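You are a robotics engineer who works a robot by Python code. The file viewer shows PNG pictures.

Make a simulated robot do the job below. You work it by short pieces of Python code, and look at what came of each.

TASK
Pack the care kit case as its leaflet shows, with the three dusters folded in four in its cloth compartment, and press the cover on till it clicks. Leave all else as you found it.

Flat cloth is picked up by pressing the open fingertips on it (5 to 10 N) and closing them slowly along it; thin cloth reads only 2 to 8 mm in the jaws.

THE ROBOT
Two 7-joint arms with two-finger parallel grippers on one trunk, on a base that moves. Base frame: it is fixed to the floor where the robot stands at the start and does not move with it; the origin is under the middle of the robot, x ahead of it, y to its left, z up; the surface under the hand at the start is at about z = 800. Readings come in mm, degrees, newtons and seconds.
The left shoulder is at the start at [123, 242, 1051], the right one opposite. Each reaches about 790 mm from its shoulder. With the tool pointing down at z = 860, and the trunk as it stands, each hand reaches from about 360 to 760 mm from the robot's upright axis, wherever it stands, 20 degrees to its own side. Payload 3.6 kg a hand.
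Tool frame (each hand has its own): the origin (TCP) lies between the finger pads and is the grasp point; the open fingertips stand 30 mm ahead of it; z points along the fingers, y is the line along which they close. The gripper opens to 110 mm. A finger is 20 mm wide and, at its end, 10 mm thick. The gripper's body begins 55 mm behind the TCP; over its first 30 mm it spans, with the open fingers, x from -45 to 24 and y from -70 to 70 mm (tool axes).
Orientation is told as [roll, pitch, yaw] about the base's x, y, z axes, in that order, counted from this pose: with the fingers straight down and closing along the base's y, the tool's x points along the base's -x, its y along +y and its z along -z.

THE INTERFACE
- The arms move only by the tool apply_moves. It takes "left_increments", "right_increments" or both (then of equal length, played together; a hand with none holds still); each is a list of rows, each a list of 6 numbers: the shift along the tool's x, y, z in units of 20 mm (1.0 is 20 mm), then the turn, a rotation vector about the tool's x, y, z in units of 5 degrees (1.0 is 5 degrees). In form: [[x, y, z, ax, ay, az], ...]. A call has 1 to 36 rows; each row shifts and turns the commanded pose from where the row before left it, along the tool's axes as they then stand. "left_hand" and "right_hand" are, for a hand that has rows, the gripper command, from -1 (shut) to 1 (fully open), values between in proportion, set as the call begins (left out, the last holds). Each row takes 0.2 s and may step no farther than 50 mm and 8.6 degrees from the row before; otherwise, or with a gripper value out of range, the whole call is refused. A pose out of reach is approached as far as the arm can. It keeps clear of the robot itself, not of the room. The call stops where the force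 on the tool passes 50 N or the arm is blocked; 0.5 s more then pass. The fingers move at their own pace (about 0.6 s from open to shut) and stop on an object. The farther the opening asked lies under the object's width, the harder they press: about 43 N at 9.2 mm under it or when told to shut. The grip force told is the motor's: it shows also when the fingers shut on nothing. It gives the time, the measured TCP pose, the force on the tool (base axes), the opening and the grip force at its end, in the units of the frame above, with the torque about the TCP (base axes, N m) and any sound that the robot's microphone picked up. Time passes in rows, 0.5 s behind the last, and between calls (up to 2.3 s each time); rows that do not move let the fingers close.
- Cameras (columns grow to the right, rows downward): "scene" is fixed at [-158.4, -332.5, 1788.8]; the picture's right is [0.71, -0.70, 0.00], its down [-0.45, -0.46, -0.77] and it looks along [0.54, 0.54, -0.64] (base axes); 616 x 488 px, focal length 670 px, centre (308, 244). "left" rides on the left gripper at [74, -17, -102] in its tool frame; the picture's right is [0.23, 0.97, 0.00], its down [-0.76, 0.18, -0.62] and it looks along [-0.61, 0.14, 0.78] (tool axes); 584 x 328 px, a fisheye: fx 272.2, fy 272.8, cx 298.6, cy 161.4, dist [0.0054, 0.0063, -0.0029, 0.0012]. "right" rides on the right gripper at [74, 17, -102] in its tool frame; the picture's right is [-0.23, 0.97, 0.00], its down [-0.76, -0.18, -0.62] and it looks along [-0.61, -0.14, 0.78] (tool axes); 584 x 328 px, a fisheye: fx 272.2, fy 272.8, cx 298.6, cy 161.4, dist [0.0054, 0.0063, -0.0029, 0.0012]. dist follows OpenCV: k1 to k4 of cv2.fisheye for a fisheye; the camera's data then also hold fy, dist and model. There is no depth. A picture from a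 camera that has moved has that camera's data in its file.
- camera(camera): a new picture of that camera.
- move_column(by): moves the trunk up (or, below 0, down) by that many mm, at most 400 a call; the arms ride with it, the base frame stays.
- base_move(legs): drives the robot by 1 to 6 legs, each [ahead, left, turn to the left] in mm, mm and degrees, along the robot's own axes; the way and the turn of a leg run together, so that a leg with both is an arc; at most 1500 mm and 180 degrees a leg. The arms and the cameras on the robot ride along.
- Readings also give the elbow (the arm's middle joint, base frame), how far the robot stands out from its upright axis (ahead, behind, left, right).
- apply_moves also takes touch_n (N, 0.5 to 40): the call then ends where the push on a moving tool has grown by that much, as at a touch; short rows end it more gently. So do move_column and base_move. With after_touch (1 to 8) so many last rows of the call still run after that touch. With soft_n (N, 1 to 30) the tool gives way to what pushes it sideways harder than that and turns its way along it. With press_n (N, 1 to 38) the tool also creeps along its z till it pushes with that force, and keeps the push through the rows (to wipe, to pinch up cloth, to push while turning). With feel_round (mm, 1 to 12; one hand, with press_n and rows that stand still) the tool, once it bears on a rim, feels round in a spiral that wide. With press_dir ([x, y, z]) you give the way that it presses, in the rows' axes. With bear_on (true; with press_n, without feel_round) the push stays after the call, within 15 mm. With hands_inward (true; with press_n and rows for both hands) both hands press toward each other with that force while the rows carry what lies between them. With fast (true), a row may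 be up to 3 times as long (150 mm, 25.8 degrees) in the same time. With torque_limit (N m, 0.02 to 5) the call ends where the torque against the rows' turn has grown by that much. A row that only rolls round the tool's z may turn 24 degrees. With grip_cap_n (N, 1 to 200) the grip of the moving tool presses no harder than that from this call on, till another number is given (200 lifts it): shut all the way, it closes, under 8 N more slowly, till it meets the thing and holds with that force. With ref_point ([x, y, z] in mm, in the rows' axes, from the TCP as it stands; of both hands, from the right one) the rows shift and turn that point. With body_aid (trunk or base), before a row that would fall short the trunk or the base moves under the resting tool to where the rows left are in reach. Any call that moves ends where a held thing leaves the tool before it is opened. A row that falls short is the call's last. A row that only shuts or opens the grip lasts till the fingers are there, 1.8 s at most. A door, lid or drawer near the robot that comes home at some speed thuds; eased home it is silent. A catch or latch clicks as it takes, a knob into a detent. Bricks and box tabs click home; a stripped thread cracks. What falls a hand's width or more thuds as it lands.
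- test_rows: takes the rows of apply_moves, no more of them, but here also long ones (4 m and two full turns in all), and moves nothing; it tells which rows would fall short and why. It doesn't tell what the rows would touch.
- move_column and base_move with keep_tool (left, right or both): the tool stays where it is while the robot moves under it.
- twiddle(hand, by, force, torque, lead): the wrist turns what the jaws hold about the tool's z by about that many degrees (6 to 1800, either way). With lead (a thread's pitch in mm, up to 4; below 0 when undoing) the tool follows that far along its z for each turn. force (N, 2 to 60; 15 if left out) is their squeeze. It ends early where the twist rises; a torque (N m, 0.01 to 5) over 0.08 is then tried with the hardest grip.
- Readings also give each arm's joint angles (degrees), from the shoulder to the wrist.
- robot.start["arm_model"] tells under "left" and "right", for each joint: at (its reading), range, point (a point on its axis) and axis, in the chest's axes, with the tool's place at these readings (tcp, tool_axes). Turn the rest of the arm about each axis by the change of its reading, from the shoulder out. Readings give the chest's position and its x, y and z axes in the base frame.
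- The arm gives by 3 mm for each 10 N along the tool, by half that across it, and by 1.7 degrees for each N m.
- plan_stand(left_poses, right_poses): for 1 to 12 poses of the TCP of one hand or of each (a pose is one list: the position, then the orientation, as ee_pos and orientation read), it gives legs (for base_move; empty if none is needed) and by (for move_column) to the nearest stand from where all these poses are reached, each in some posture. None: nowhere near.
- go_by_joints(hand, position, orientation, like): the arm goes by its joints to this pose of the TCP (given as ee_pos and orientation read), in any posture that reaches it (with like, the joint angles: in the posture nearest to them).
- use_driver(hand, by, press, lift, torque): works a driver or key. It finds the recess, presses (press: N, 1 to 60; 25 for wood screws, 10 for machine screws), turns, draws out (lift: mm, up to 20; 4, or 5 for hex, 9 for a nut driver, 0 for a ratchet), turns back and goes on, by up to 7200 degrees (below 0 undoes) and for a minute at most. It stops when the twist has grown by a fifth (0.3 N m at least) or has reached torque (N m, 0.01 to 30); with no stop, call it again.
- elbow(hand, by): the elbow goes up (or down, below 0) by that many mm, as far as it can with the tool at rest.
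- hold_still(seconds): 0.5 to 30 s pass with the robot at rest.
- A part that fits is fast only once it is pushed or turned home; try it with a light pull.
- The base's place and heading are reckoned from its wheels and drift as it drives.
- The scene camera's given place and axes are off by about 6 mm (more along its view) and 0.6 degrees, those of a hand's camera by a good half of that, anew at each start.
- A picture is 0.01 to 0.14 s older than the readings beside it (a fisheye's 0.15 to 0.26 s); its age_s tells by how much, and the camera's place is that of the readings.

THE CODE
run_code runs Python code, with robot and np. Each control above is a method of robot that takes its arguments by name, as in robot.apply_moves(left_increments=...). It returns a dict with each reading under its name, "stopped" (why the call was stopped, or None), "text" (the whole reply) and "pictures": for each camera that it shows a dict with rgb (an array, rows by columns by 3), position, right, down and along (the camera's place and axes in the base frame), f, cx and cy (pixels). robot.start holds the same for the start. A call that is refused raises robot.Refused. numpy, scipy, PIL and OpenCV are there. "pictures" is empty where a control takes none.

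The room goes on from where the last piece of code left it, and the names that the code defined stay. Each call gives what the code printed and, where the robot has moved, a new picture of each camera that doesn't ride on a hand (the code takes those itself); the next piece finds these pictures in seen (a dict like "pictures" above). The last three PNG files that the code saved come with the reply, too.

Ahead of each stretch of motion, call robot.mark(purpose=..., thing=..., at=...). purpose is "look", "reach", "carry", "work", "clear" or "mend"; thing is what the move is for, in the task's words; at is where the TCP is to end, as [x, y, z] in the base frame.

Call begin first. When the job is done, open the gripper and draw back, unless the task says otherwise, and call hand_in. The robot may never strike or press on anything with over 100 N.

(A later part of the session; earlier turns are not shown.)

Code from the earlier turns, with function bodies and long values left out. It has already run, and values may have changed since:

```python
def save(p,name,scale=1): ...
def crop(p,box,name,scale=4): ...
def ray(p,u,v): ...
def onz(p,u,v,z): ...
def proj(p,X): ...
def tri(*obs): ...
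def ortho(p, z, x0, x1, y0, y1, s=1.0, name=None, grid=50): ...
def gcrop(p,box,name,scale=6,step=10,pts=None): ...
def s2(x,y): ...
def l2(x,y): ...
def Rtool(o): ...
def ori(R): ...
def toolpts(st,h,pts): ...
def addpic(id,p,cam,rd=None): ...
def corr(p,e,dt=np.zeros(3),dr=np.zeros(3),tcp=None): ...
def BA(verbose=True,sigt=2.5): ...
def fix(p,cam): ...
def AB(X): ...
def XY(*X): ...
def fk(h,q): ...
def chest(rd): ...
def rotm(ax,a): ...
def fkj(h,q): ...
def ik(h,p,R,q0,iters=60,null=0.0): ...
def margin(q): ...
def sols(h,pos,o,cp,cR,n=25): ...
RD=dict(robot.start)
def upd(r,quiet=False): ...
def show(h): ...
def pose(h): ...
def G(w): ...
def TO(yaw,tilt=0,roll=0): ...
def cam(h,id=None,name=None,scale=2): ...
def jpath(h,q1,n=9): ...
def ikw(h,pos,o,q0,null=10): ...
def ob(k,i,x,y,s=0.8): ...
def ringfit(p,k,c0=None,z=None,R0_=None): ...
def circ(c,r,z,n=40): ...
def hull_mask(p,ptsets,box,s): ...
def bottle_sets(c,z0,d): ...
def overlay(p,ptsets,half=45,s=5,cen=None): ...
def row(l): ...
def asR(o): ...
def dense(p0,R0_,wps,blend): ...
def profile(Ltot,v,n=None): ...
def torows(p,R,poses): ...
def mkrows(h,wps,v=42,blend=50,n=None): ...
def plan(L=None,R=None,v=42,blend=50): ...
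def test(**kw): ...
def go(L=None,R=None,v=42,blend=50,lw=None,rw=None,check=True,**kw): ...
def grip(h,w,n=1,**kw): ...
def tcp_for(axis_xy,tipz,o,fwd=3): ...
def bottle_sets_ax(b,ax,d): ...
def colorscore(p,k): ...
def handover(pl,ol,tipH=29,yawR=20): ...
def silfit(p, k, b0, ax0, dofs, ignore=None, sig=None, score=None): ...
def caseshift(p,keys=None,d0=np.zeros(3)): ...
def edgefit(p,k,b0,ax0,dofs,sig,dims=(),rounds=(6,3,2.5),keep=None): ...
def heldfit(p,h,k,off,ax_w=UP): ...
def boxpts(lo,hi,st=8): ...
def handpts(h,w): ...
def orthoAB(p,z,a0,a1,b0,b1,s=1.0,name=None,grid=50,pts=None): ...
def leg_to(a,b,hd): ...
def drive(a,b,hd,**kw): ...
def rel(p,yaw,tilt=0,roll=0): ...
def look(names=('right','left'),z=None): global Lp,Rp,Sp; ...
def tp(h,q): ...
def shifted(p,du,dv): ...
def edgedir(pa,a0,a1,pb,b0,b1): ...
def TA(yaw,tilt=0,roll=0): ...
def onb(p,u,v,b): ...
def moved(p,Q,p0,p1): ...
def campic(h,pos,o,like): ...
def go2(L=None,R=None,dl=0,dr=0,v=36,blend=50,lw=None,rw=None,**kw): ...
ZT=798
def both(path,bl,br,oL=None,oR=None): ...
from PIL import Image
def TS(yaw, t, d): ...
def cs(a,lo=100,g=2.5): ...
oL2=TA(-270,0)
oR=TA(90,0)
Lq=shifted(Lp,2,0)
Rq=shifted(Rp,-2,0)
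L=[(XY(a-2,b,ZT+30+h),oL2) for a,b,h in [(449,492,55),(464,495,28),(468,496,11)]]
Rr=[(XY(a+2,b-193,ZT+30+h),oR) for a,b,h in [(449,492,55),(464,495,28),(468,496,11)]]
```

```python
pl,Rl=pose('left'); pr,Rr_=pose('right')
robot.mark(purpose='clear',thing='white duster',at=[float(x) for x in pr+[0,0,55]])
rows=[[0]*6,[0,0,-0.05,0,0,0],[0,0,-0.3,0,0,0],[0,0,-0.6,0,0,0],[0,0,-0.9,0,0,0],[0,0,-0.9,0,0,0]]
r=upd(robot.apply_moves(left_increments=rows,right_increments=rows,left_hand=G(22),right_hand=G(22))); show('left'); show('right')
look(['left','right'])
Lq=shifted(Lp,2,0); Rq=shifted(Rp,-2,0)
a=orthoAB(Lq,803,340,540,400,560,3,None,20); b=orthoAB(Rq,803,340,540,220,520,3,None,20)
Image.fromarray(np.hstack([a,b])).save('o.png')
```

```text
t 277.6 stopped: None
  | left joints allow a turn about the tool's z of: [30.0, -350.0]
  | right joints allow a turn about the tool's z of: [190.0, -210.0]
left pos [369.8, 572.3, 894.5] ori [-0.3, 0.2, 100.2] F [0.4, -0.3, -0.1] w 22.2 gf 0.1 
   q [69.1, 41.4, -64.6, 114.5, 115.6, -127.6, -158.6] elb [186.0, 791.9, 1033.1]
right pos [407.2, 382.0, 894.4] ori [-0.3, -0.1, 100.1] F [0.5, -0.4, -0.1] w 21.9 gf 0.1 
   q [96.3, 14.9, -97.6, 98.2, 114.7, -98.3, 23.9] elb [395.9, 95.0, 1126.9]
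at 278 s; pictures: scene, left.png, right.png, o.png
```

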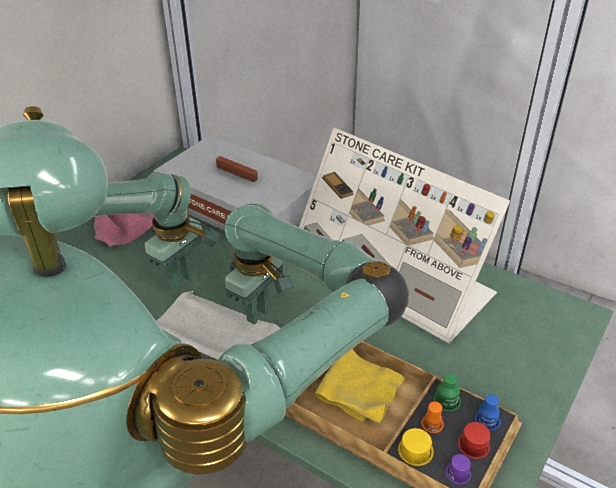

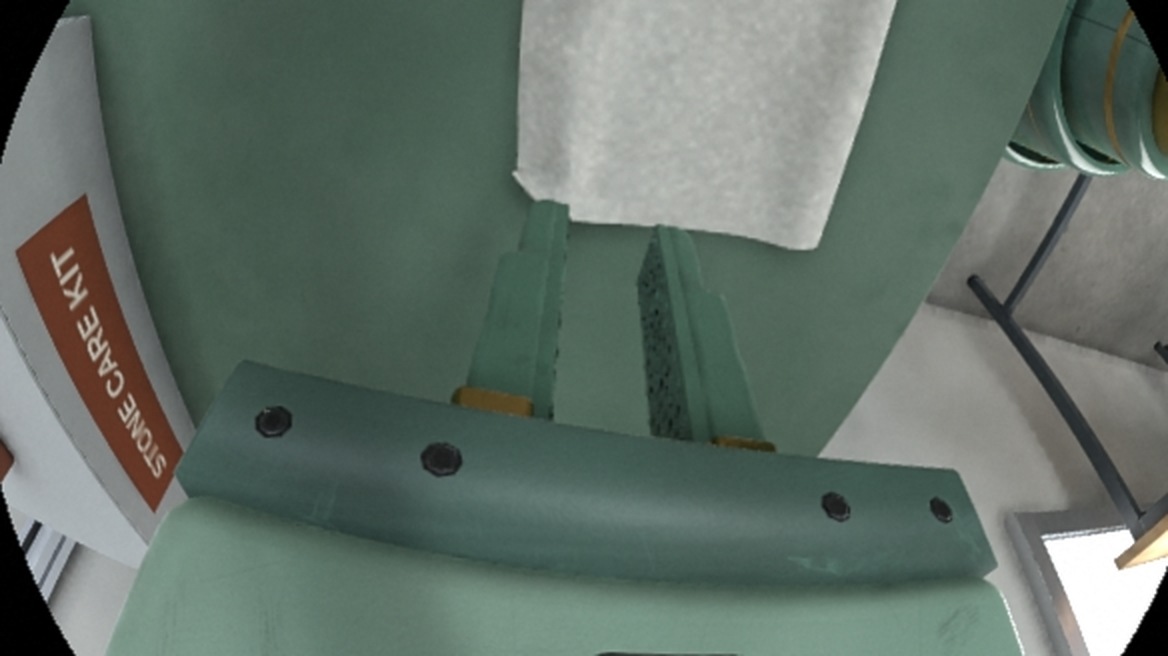

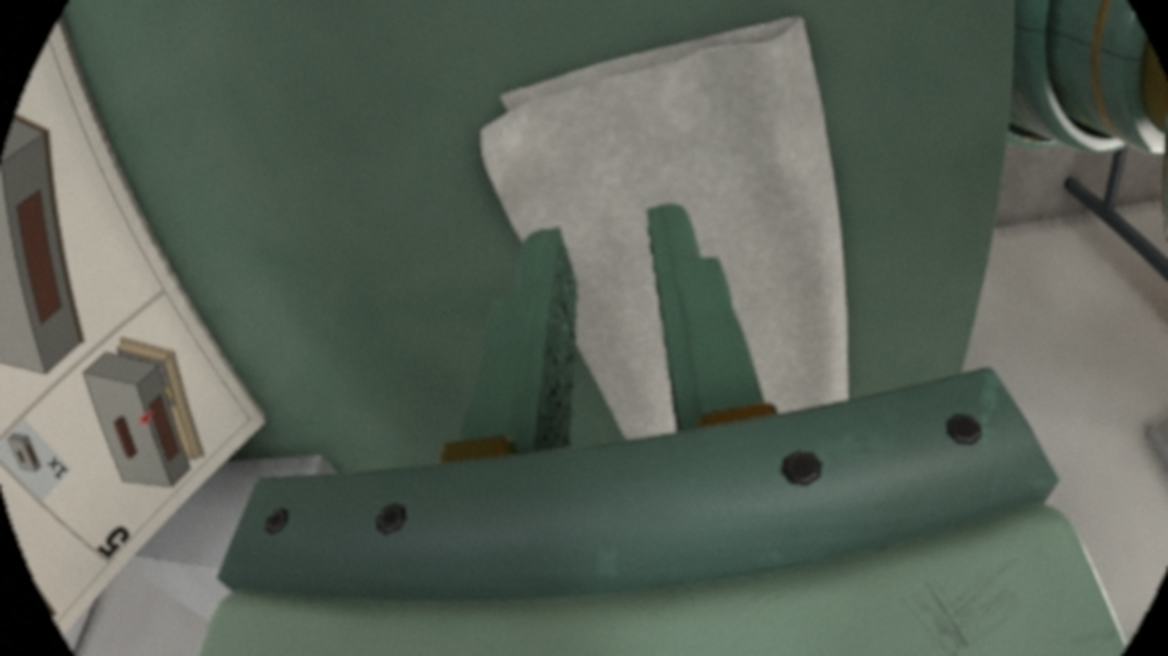

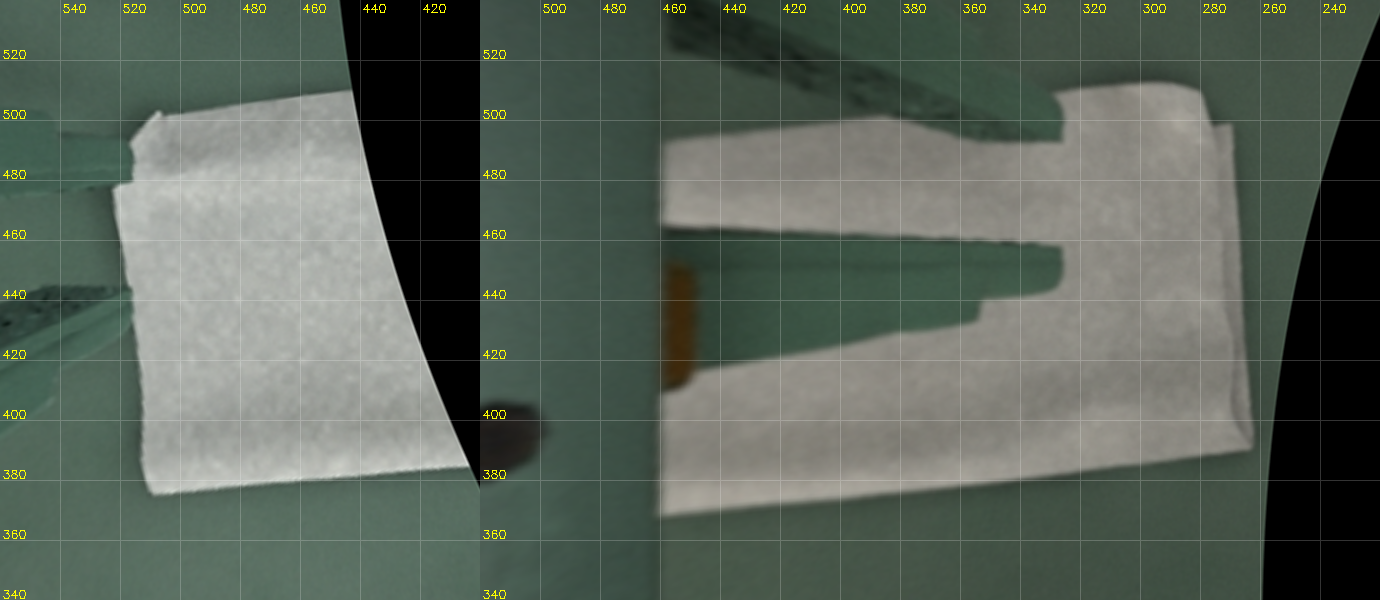

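```python
robot.mark(purpose='reach',thing='white duster',at=[float(x) for x in XY(441,384,829)])
Lw=[(XY(500,570,960),TA(-245,0)),(XY(615,745,1015),TA(-175,0))]
Rw=[(XY(462,330,905),TA(60,0)),(XY(441,384,880),TA(3.5,0))]
r=go2(L=Lw,R=Rw,dr=4,v=36,rw=50,lw=36)
look(['left','right'])
Lq=shifted(Lp,2,0); Rq=shifted(Rp,-2,0)
a=orthoAB(Rq,803,340,540,240,540,3,None,20)
Image.fromarray(a).save('o.png')
```

```text
t 282.1 stopped: None
  | left joints allow a turn about the tool's z of: [70.0, -310.0]
  | right joints allow a turn about the tool's z of: [100.0, -300.0]
left pos [472.8, 842.1, 1015.1] ori [0.0, 0.1, -164.7] F [0.2, -0.2, -0.5] w 36.3 gf 0.2 
   q [95.4, 47.6, -68.8, 60.6, 125.4, -130.3, -116.5] elb [189.8, 817.9, 1144.0]
right pos [366.2, 457.0, 879.9] ori [-0.4, 0.2, 14.0] F [0.3, -0.1, -0.2] w 49.8 gf 0.2 
   q [105.2, -2.4, -110.6, 89.2, 119.5, -82.6, 109.3] elb [382.0, 186.0, 1169.1]
at 282 s; pictures: scene, left.png, right.png, o.png
```

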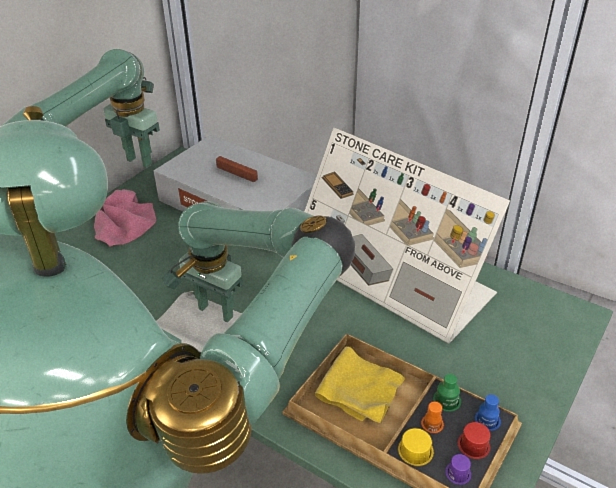

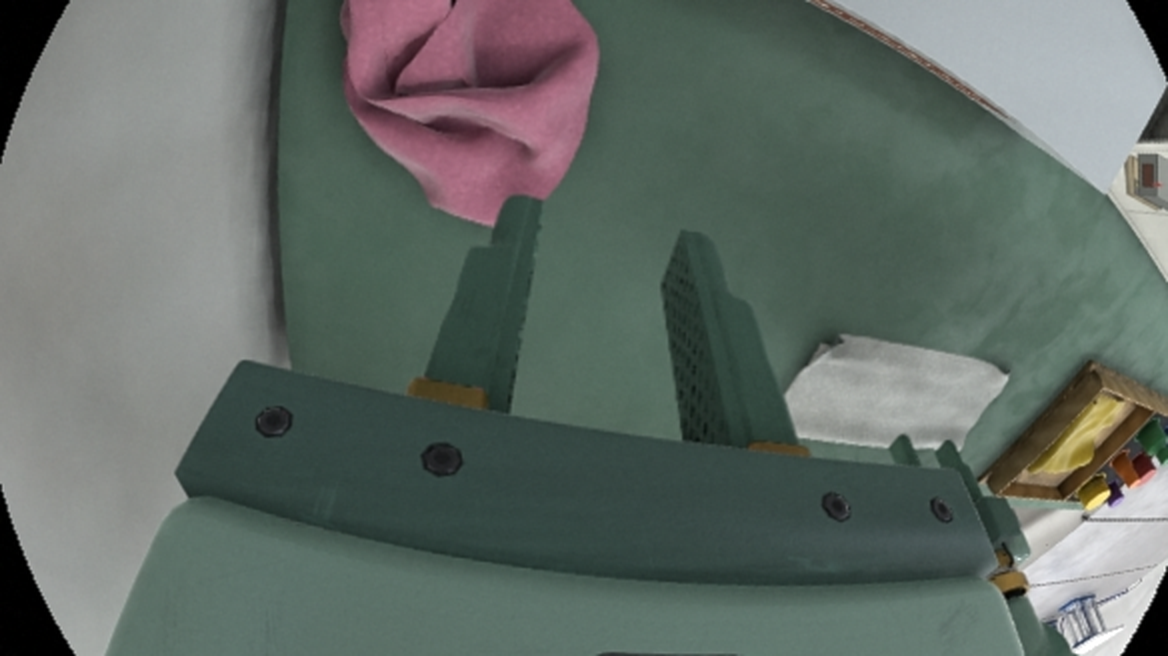

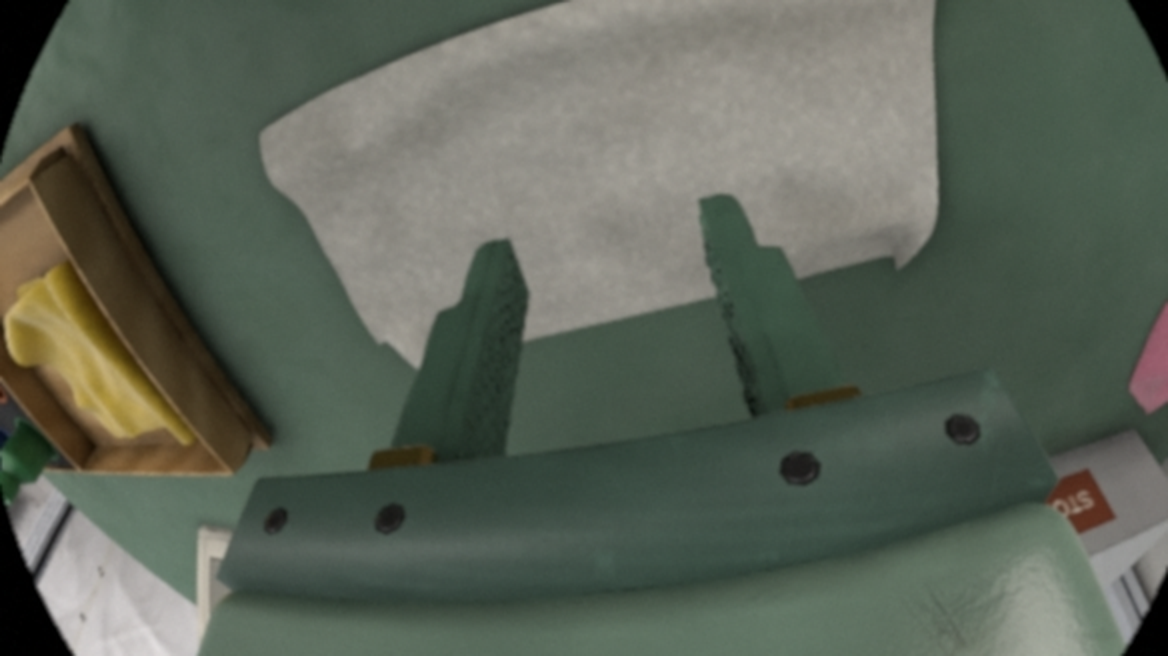

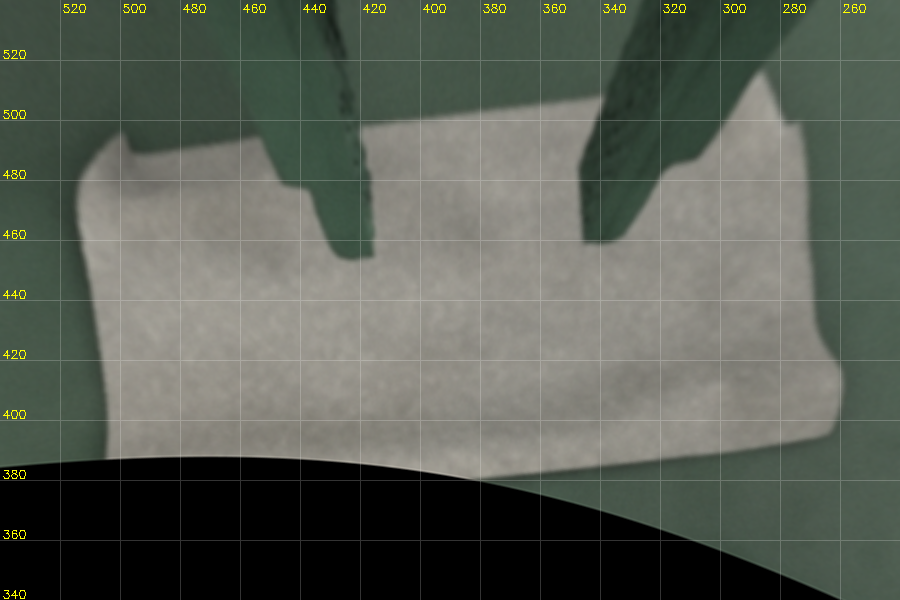

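```python
r=go(R=[(XY(442,384,846),TA(5.5,0))],v=20)
robot.mark(purpose='work',thing='white duster',at=[float(x) for x in XY(442,384,829)])
r=upd(robot.apply_moves(right_increments=[[0,0,0.15,0,0,0]]*4+[[0]*6]*3,press_n=7)); show('right')
p,R=pose('right')
if p[2]<836:
    r=upd(robot.apply_moves(right_increments=[[0]*6]*10,right_hand=-1,press_n=7,grip_cap_n=20)); show('right')
look(['right'])
```

```text
t 282.8 stopped: None
  | right joints allow a turn about the tool's z of: [90.0, -290.0]
right pos [366.0, 457.7, 845.3] ori [0.2, -0.2, 15.4] F [0.5, -0.1, 0.2] w 49.8 gf 0.1 
   q [100.8, -2.8, -112.3, 87.5, 114.2, -79.8, 107.2] elb [382.0, 189.1, 1145.0]
t 284.4 stopped: None
  | right joints allow a turn about the tool's z of: [90.0, -280.0]
right pos [366.2, 457.2, 828.3] ori [-0.2, -0.2, 15.4] F [0.4, -1.7, 7.3] w 50.1 gf 0.3 
   q [98.7, -3.6, -113.4, 85.8, 112.4, -78.9, 106.7] elb [380.0, 192.1, 1133.0]
t 288.8 stopped: None
  | right joints allow a turn about the tool's z of: [90.0, -280.0]
right pos [365.9, 457.2, 828.2] ori [0.1, -0.3, 15.7] F [0.9, 0.4, 6.6] w 9.6 gf 20.9 
   q [98.6, -3.3, -113.3, 86.1, 112.0, -78.7, 106.4] elb [381.1, 191.0, 1132.0]
at 289 s; pictures: scene, right.png
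```

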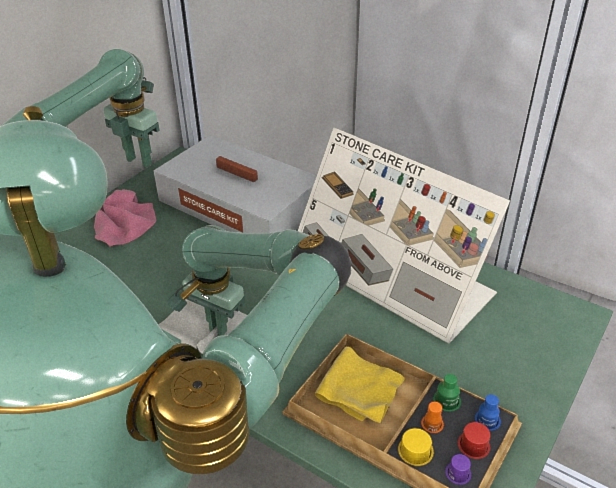

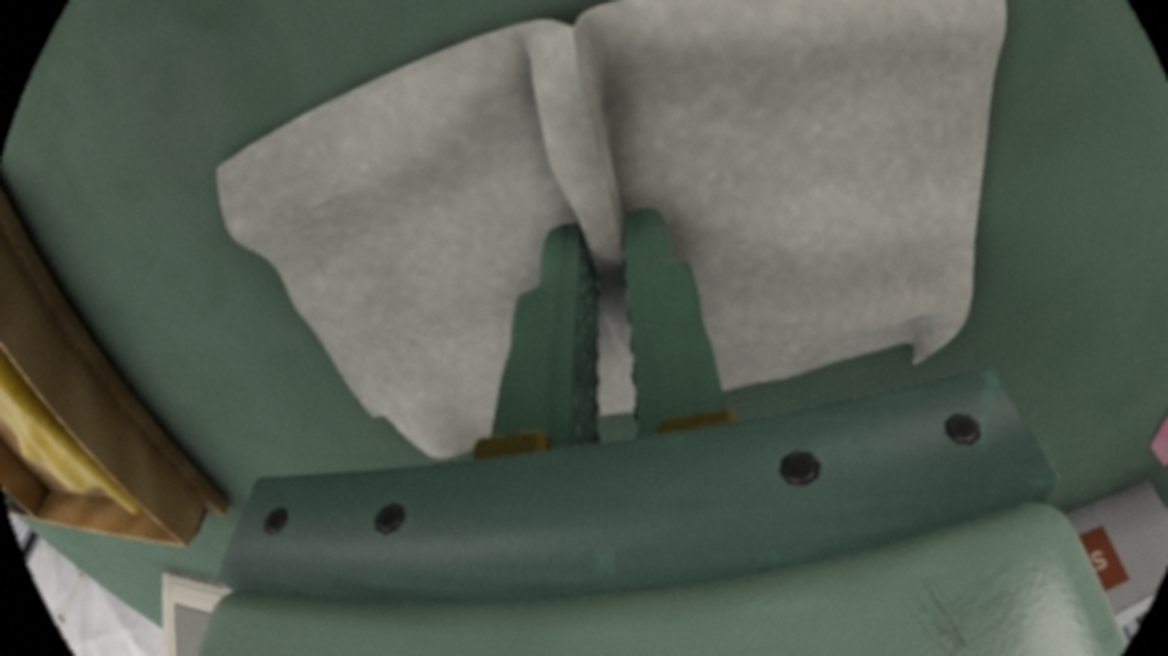

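```python
robot.mark(purpose='carry',thing='white duster',at=[float(x) for x in XY(460,108,860)])
r=go(R=[(XY(442,384,985),TA(4,0))],v=17,rw=0,grip_cap_n=40)
look(['right'])
gcrop(Sp,(150,200,300,350),'s.png',6,20);
```

```text
t 291.5 stopped: None
  | right joints allow a turn about the tool's z of: [90.0, -320.0]
right pos [367.9, 456.3, 982.4] ori [0.4, 0.3, 14.0] F [0.4, -0.1, -0.3] w 3.3 gf 18.2 
   q [116.7, 0.2, -104.1, 91.5, 133.6, -90.3, 109.7] elb [376.0, 172.1, 1234.0]
at 292 s; pictures: scene, right.png, s.png
```

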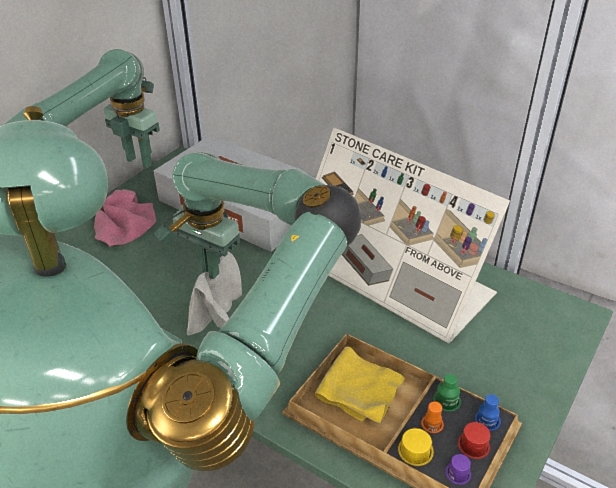

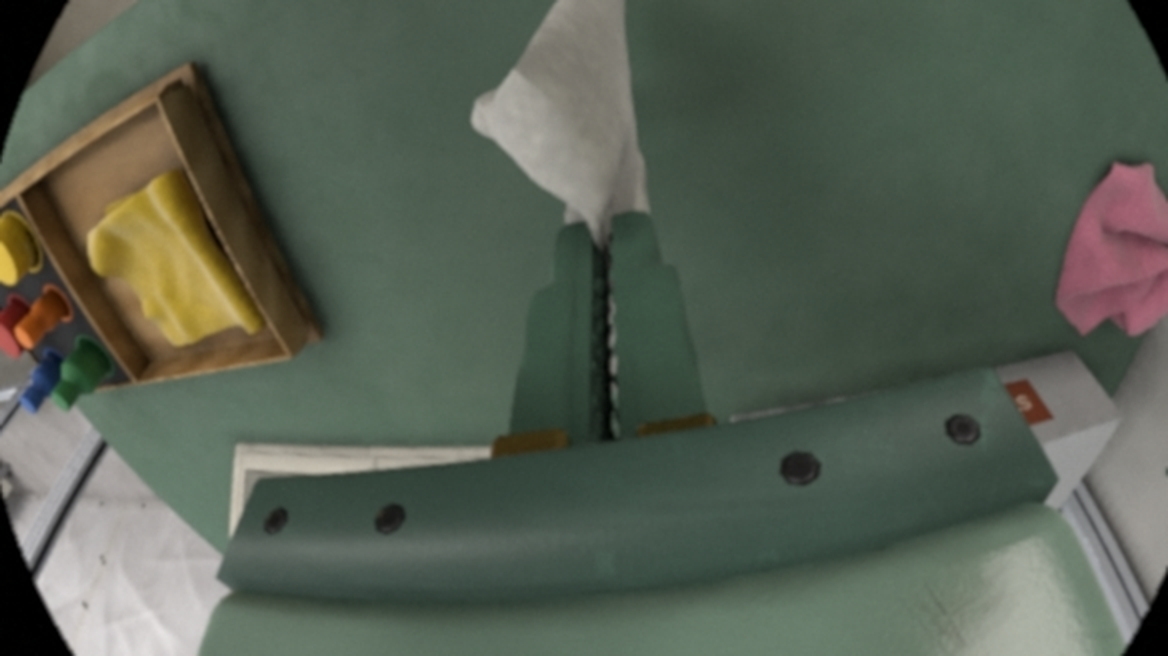

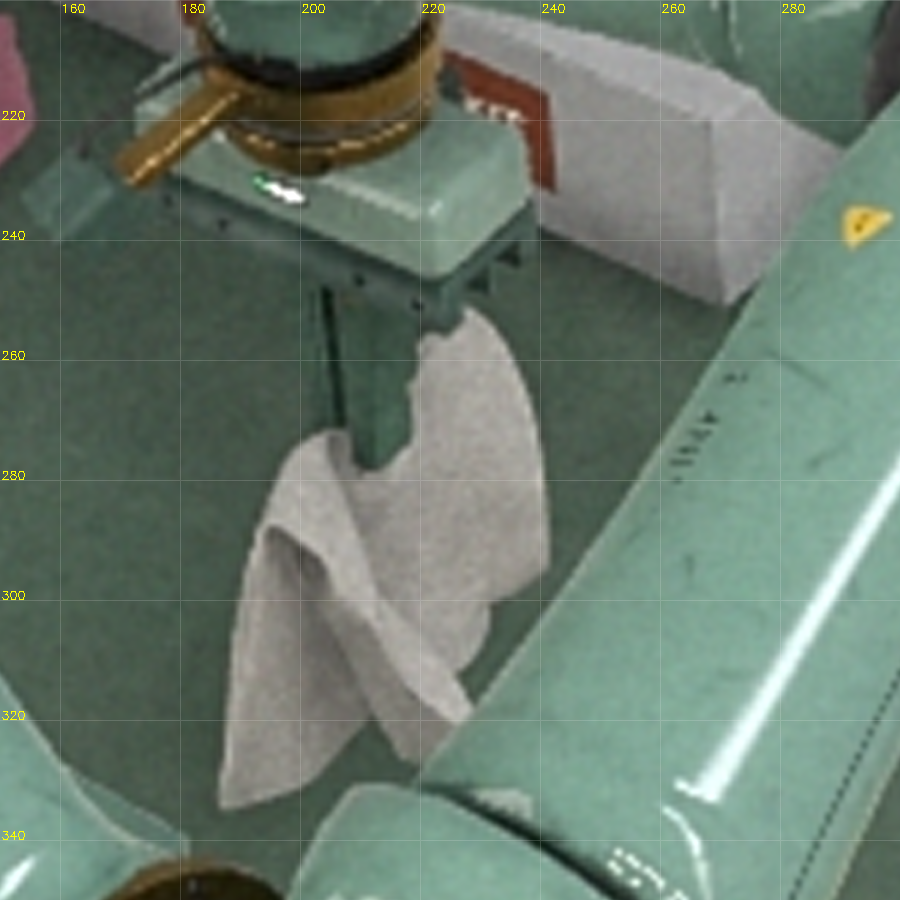

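```python
r=go(R=[(XY(455,250,1003),TA(2,0)),(XY(465,60,1000),TA(0,0)),(XY(465,14,985),TA(0,0))],v=34,blend=50)
look(['right'])
gcrop(Sp,(280,270,440,430),'s.png',6,20);
```

```text
t 295.5 stopped: None
  | right joints allow a turn about the tool's z of: [100.0, -290.0]
right pos [455.8, 96.9, 985.3] ori [-0.1, -0.1, 10.4] F [0.4, 0.0, -0.2] w 3.3 gf 17.9 
   q [120.7, 62.4, -110.6, 115.1, 128.8, -101.3, 81.7] elb [289.0, -139.0, 1202.0]
at 296 s; pictures: scene, right.png, s.png
```

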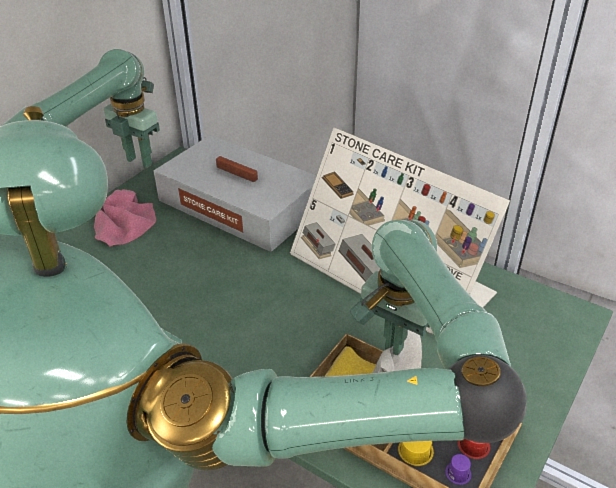

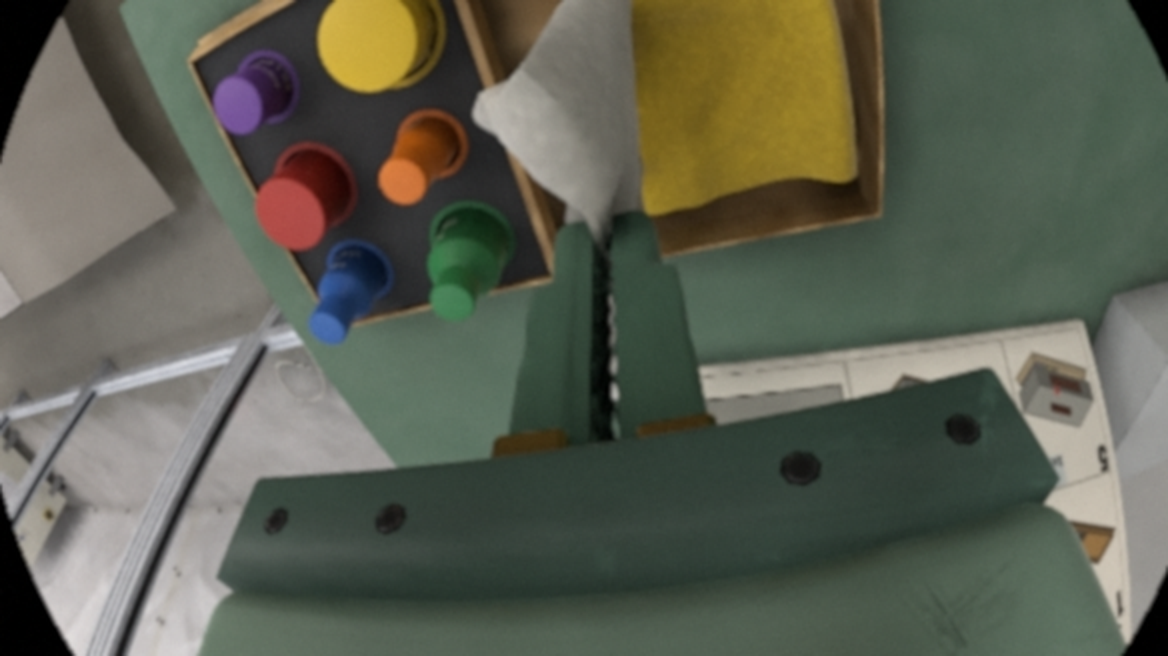

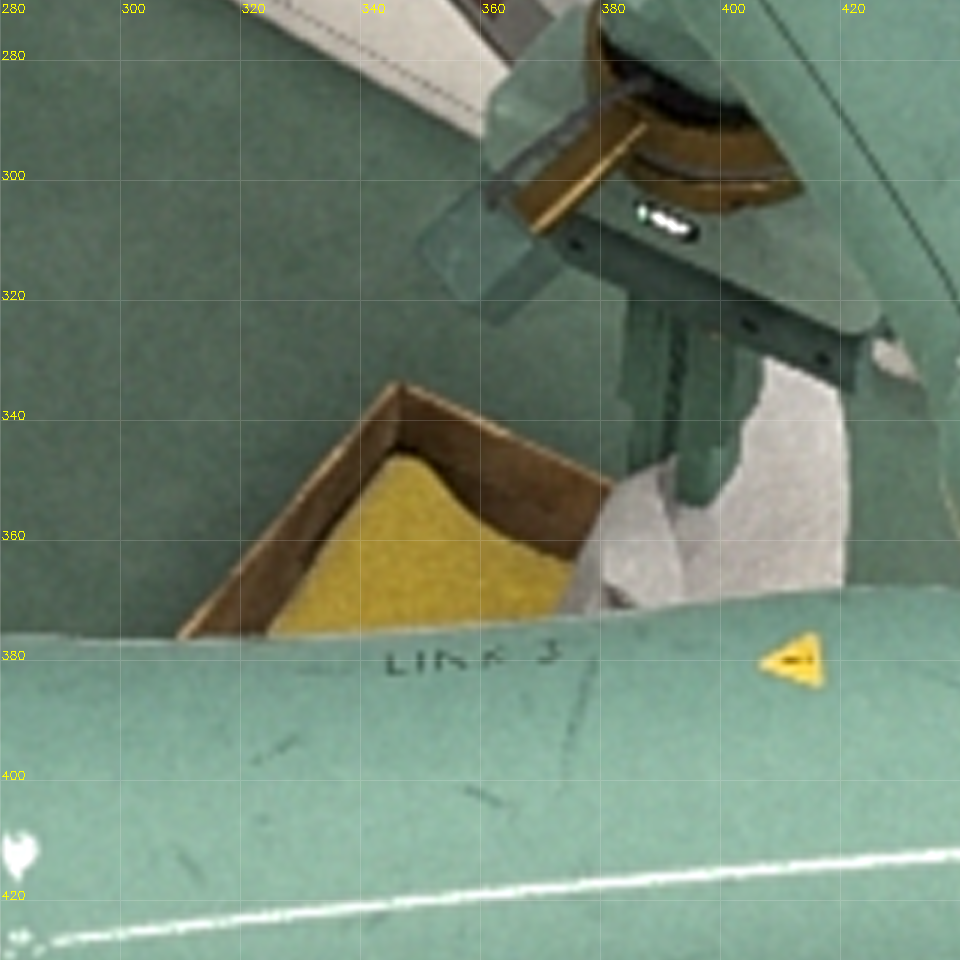

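```python
o=TA(0,0)
r=go(R=[(XY(465,14,962),o),(XY(465,22,949),o),(XY(465,60,918),o),(XY(465,97,883),o),(XY(465,109,862),o)],v=14,blend=15)
look(['right'])
gcrop(Sp,(280,290,440,450),'s.png',6,20);
```

```text
t 299.0 stopped: None
  | right joints allow a turn about the tool's z of: [80.0, -270.0]
right pos [437.8, 190.7, 861.9] ori [-0.1, 0.2, 10.4] F [0.7, -0.4, -0.2] w 3.3 gf 17.9 
   q [102.6, 45.8, -112.1, 112.9, 107.7, -83.9, 91.6] elb [353.1, -67.9, 1151.0]
at 299 s; pictures: scene, right.png, s.png
```

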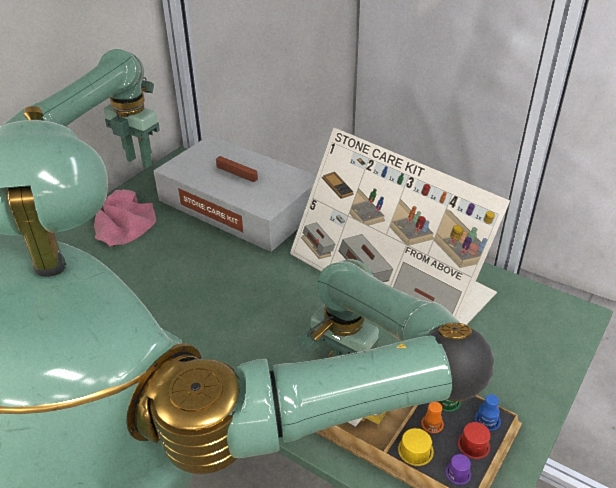

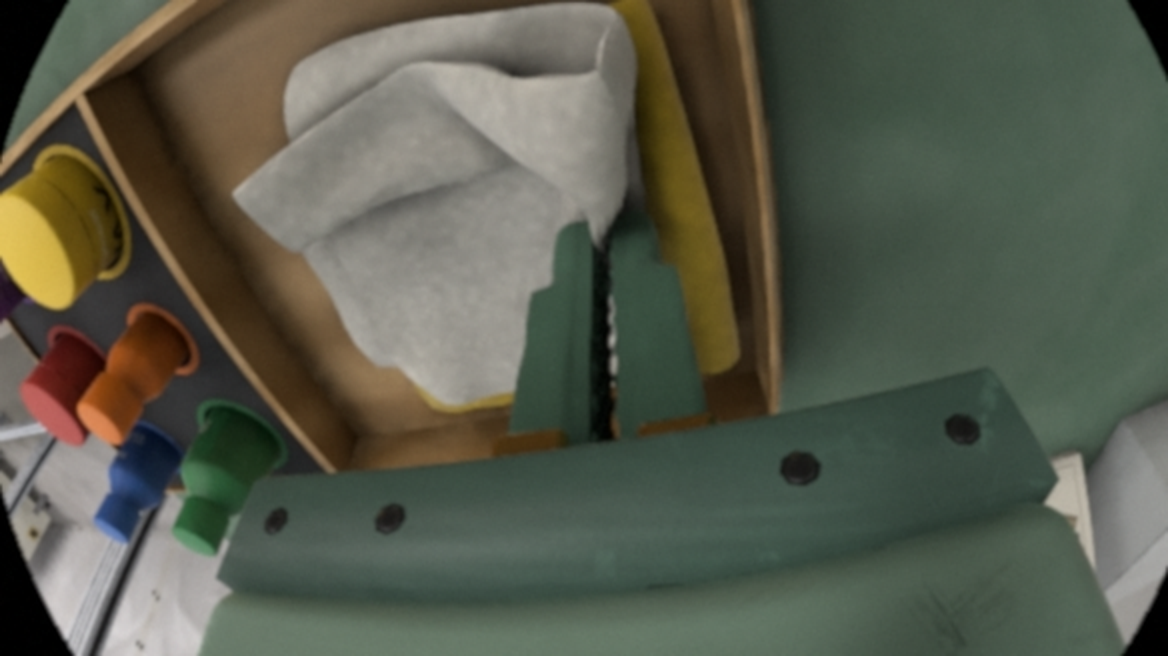

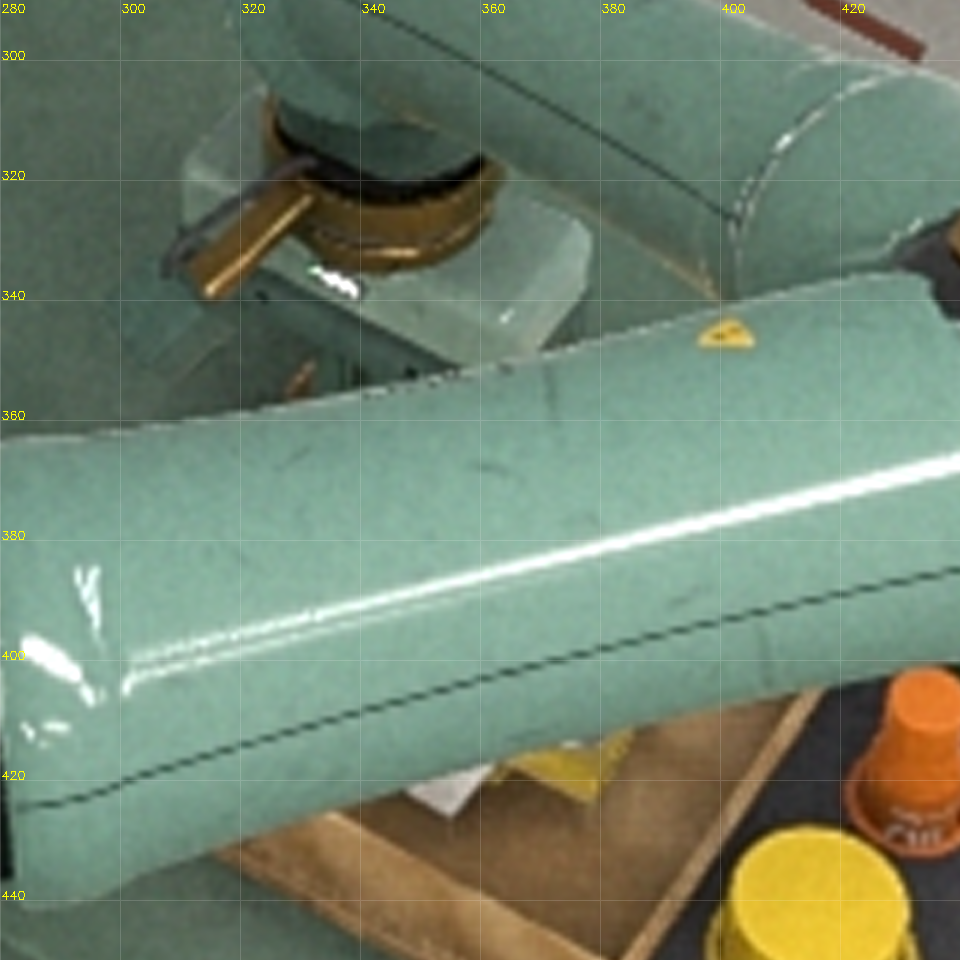

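```python
o=TA(0,0)
r=go(R=[(XY(465,117,856),o)],v=10)
robot.mark(purpose='clear',thing='white duster',at=[float(x) for x in XY(465,110,960)])
rows=[[0]*6,[0,0.05,-0.05,0,0,0],[0,0.2,-0.3,0,0,0],[0,0.2,-0.6,0,0,0],[0,0,-1.0,0,0,0],[0,0,-1.2,0,0,0],[0,0,-1.0,0,0,0]]
r=upd(robot.apply_moves(right_increments=rows,right_hand=G(26),grip_cap_n=200)); show('right')
look(['right'])
Rq=shifted(Rp,-2,0)
orthoAB(Rq,822,360,570,-50,170,4,'o.png',20);
```

```text
t 299.9 stopped: None
  | right joints allow a turn about the tool's z of: [80.0, -270.0]
right pos [436.4, 198.1, 856.0] ori [0.2, -0.2, 10.4] F [0.5, -0.1, -0.2] w 3.3 gf 17.8 
   q [101.6, 44.7, -112.0, 112.7, 106.3, -82.9, 92.6] elb [356.1, -62.0, 1146.9]
t 302.0 stopped: None
  | right joints allow a turn about the tool's z of: [90.0, -300.0]
right pos [434.0, 206.8, 939.4] ori [0.2, -0.2, 10.3] F [0.4, -0.1, -0.2] w 26.1 gf 0.1 
   q [112.8, 45.0, -109.7, 116.1, 120.2, -90.9, 95.8] elb [351.0, -63.9, 1194.9]
at 302 s; pictures: scene, right.png, o.png
```

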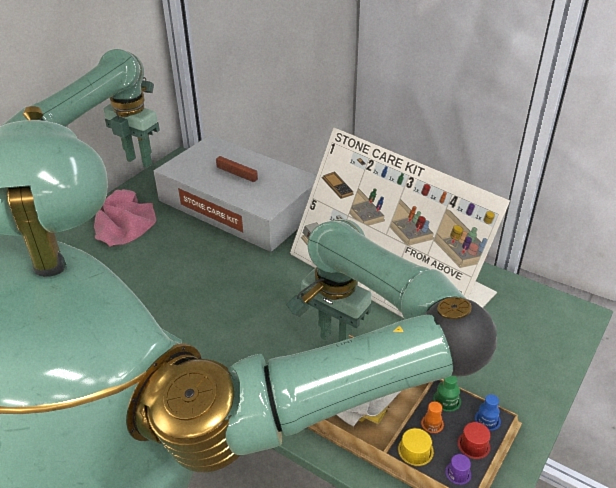

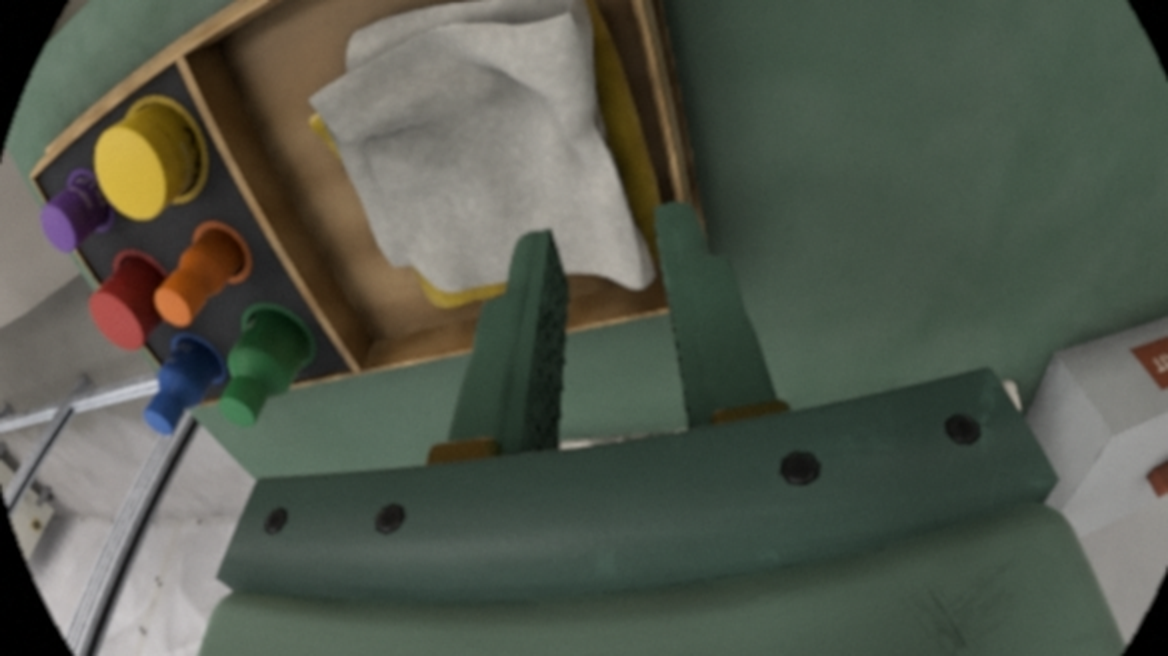

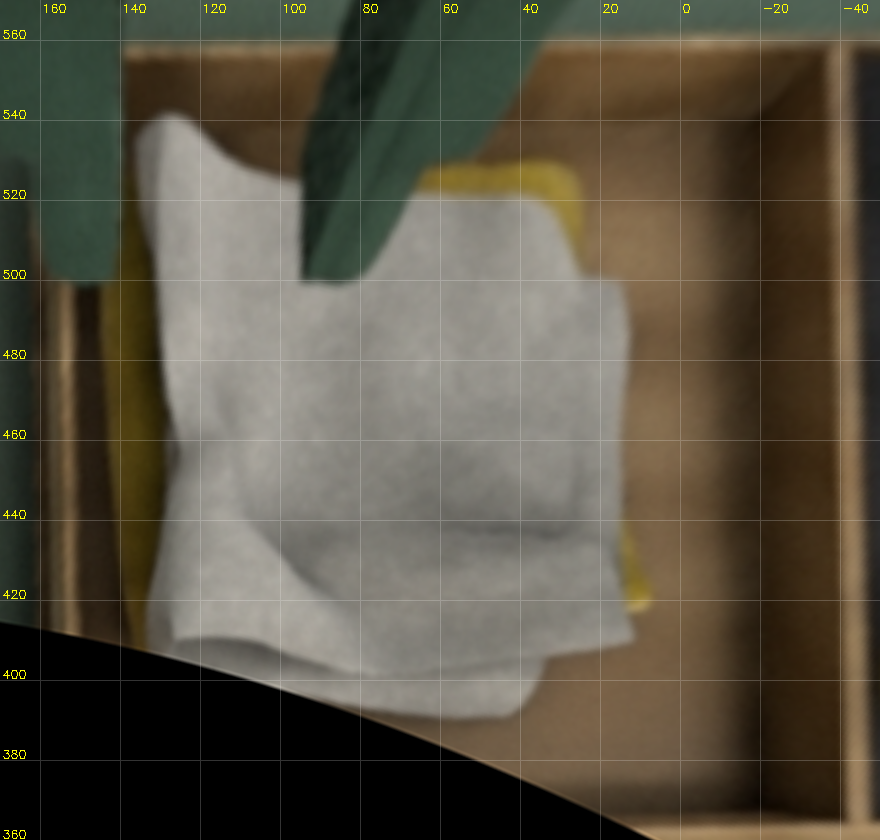

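```python
look([])
gcrop(Lp,(150,0,330,130),'l.png',6,20);
gcrop(Sp,(80,175,175,260),'s.png',10,10);
orthoAB(Lp,805,480,720,720,950,4,'o.png',20);
```

```text
at 302 s; pictures: l.png, s.png, o.png
```

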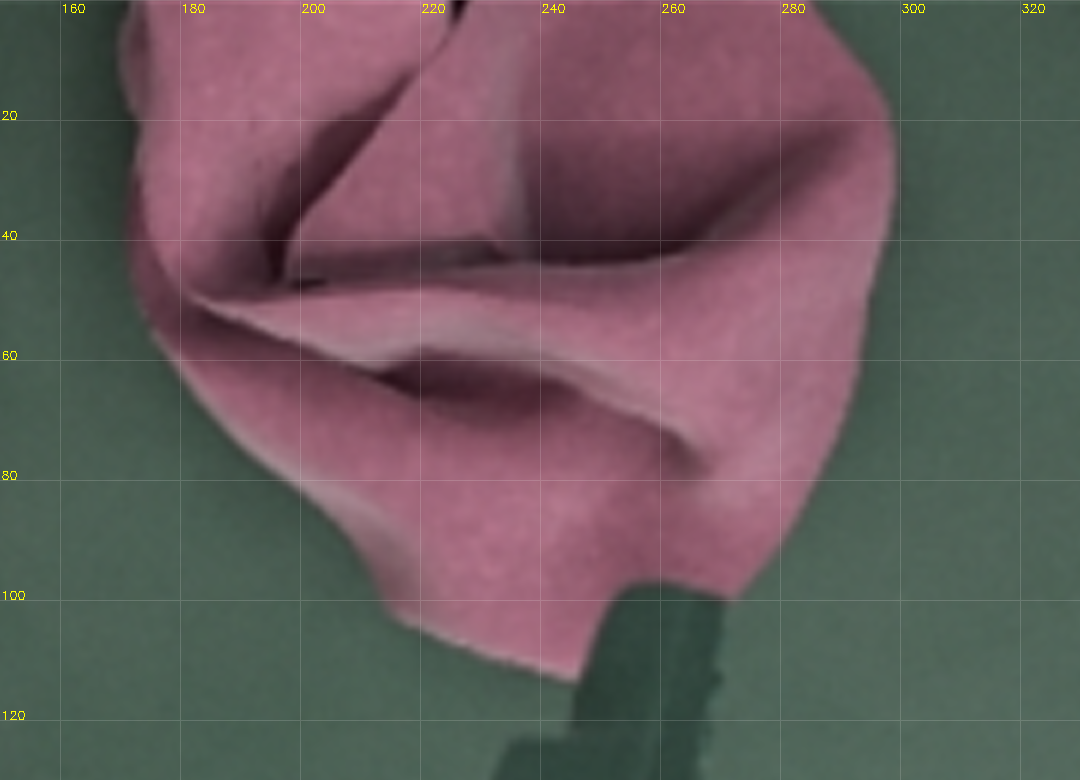

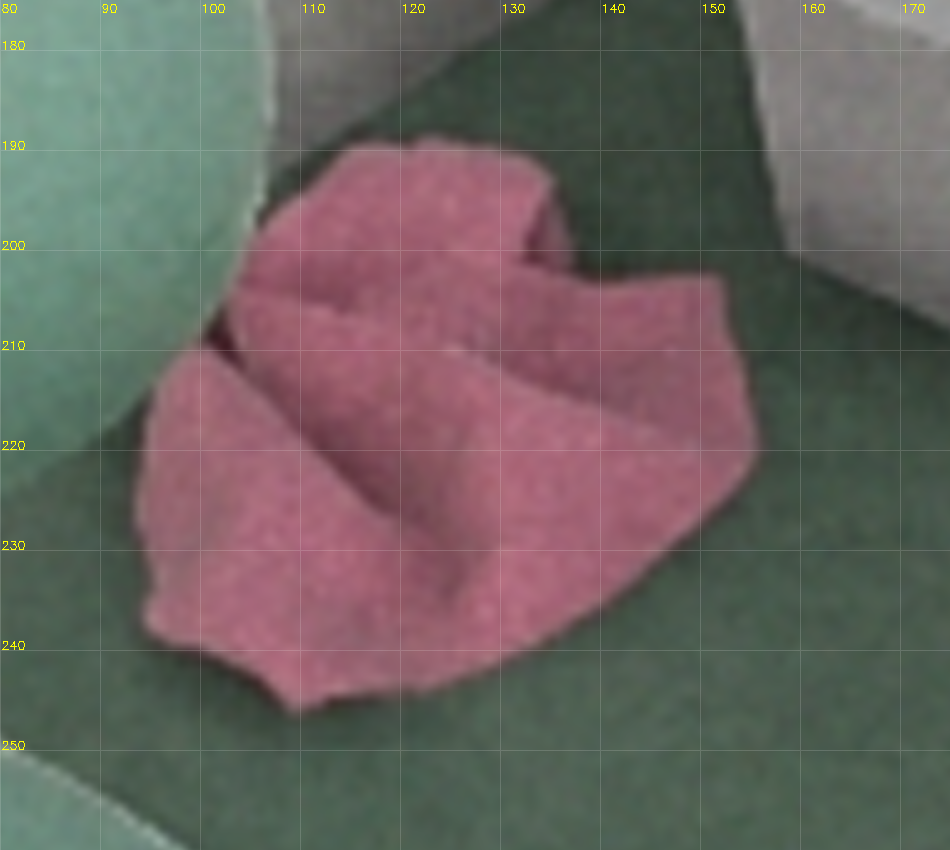

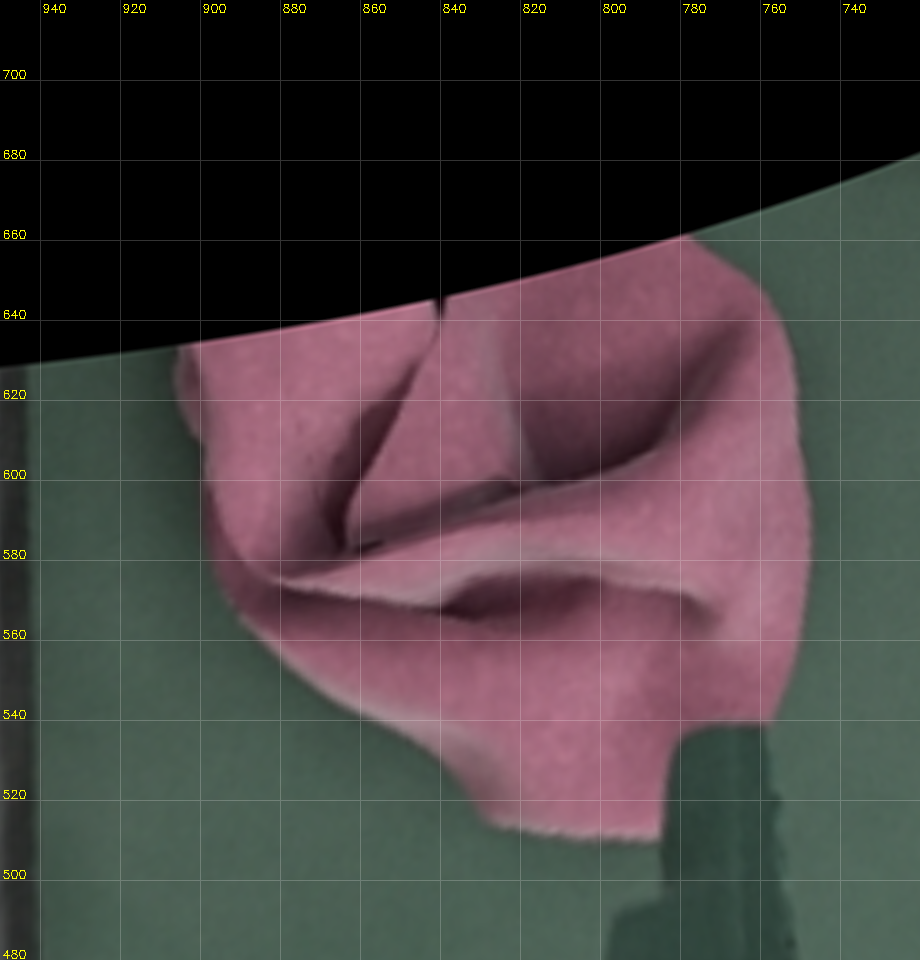

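```python
robot.mark(purpose='reach',thing='pink duster',at=[float(x) for x in XY(520,797,832)])
Lw=[(XY(560,770,985),TA(-135,0)),(XY(505,790,915),TA(-80,0))]
Rw=[(XY(480,180,1045),TA(76,70))]
r=go(L=Lw,R=Rw,v=36,lw=44,rw=40)
print(AB(RD['left elbow']) if 'left elbow' in RD else [k for k in RD])
look(['left'])
gcrop(Sp,(290,320,440,450),'s.png',7,20);
orthoAB(Lp,805,460,700,700,940,4,'o.png',20);
```

```text
t 306.1 stopped: None
  | left joints allow a turn about the tool's z of: [140.0, -200.0]
  | right joints allow a turn about the tool's z of: [240.0, -170.0]
left pos [355.4, 867.9, 915.2] ori [-0.1, 0.3, -69.5] F [0.2, -0.2, -0.2] w 44.1 gf 0.0 
   q [85.5, 72.5, -79.7, 90.0, 118.3, -104.5, -29.4] elb [67.0, 873.8, 1127.0]
right pos [440.5, 263.7, 1044.5] ori [-0.4, -69.6, 86.7] F [-0.1, -0.2, -0.7] w 40.2 gf 0.1 
   q [78.4, 67.3, -72.5, 121.0, 136.6, -37.6, -39.9] elb [269.1, -155.9, 1106.0]
['stopped', 'text', 'time', 'left_ee_pos', 'left_orientation', 'left_wrist_force', 'left_wrist_torque', 'left_grip_width', 'left_grip_force', 'left_joint angles', 'left_elbow', 'right_ee_pos', 'right_orientation', 'right_wrist_force', 'right_wrist_torque', 'right_grip_width', 'right_grip_force', 'right_joint angles', 'right_elbow', 'trunk travel left (down, up)', 'robot x, y, heading', 'stands out', 'chest position', 'chest axes', 'pictures', 'arm_model', "left joints allow a turn about the tool's z of", 'left_mean force', 'right_mean force', 'heard', 'stopped in row 8 (left hand)', "right joints allow a turn about the tool's z of", 'stopped in row 10 (right hand)', 'stopped in row 8 (right hand)', 'stopped in row 6 (left hand)']
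at 306 s; pictures: scene, left.png, s.png, o.png
```

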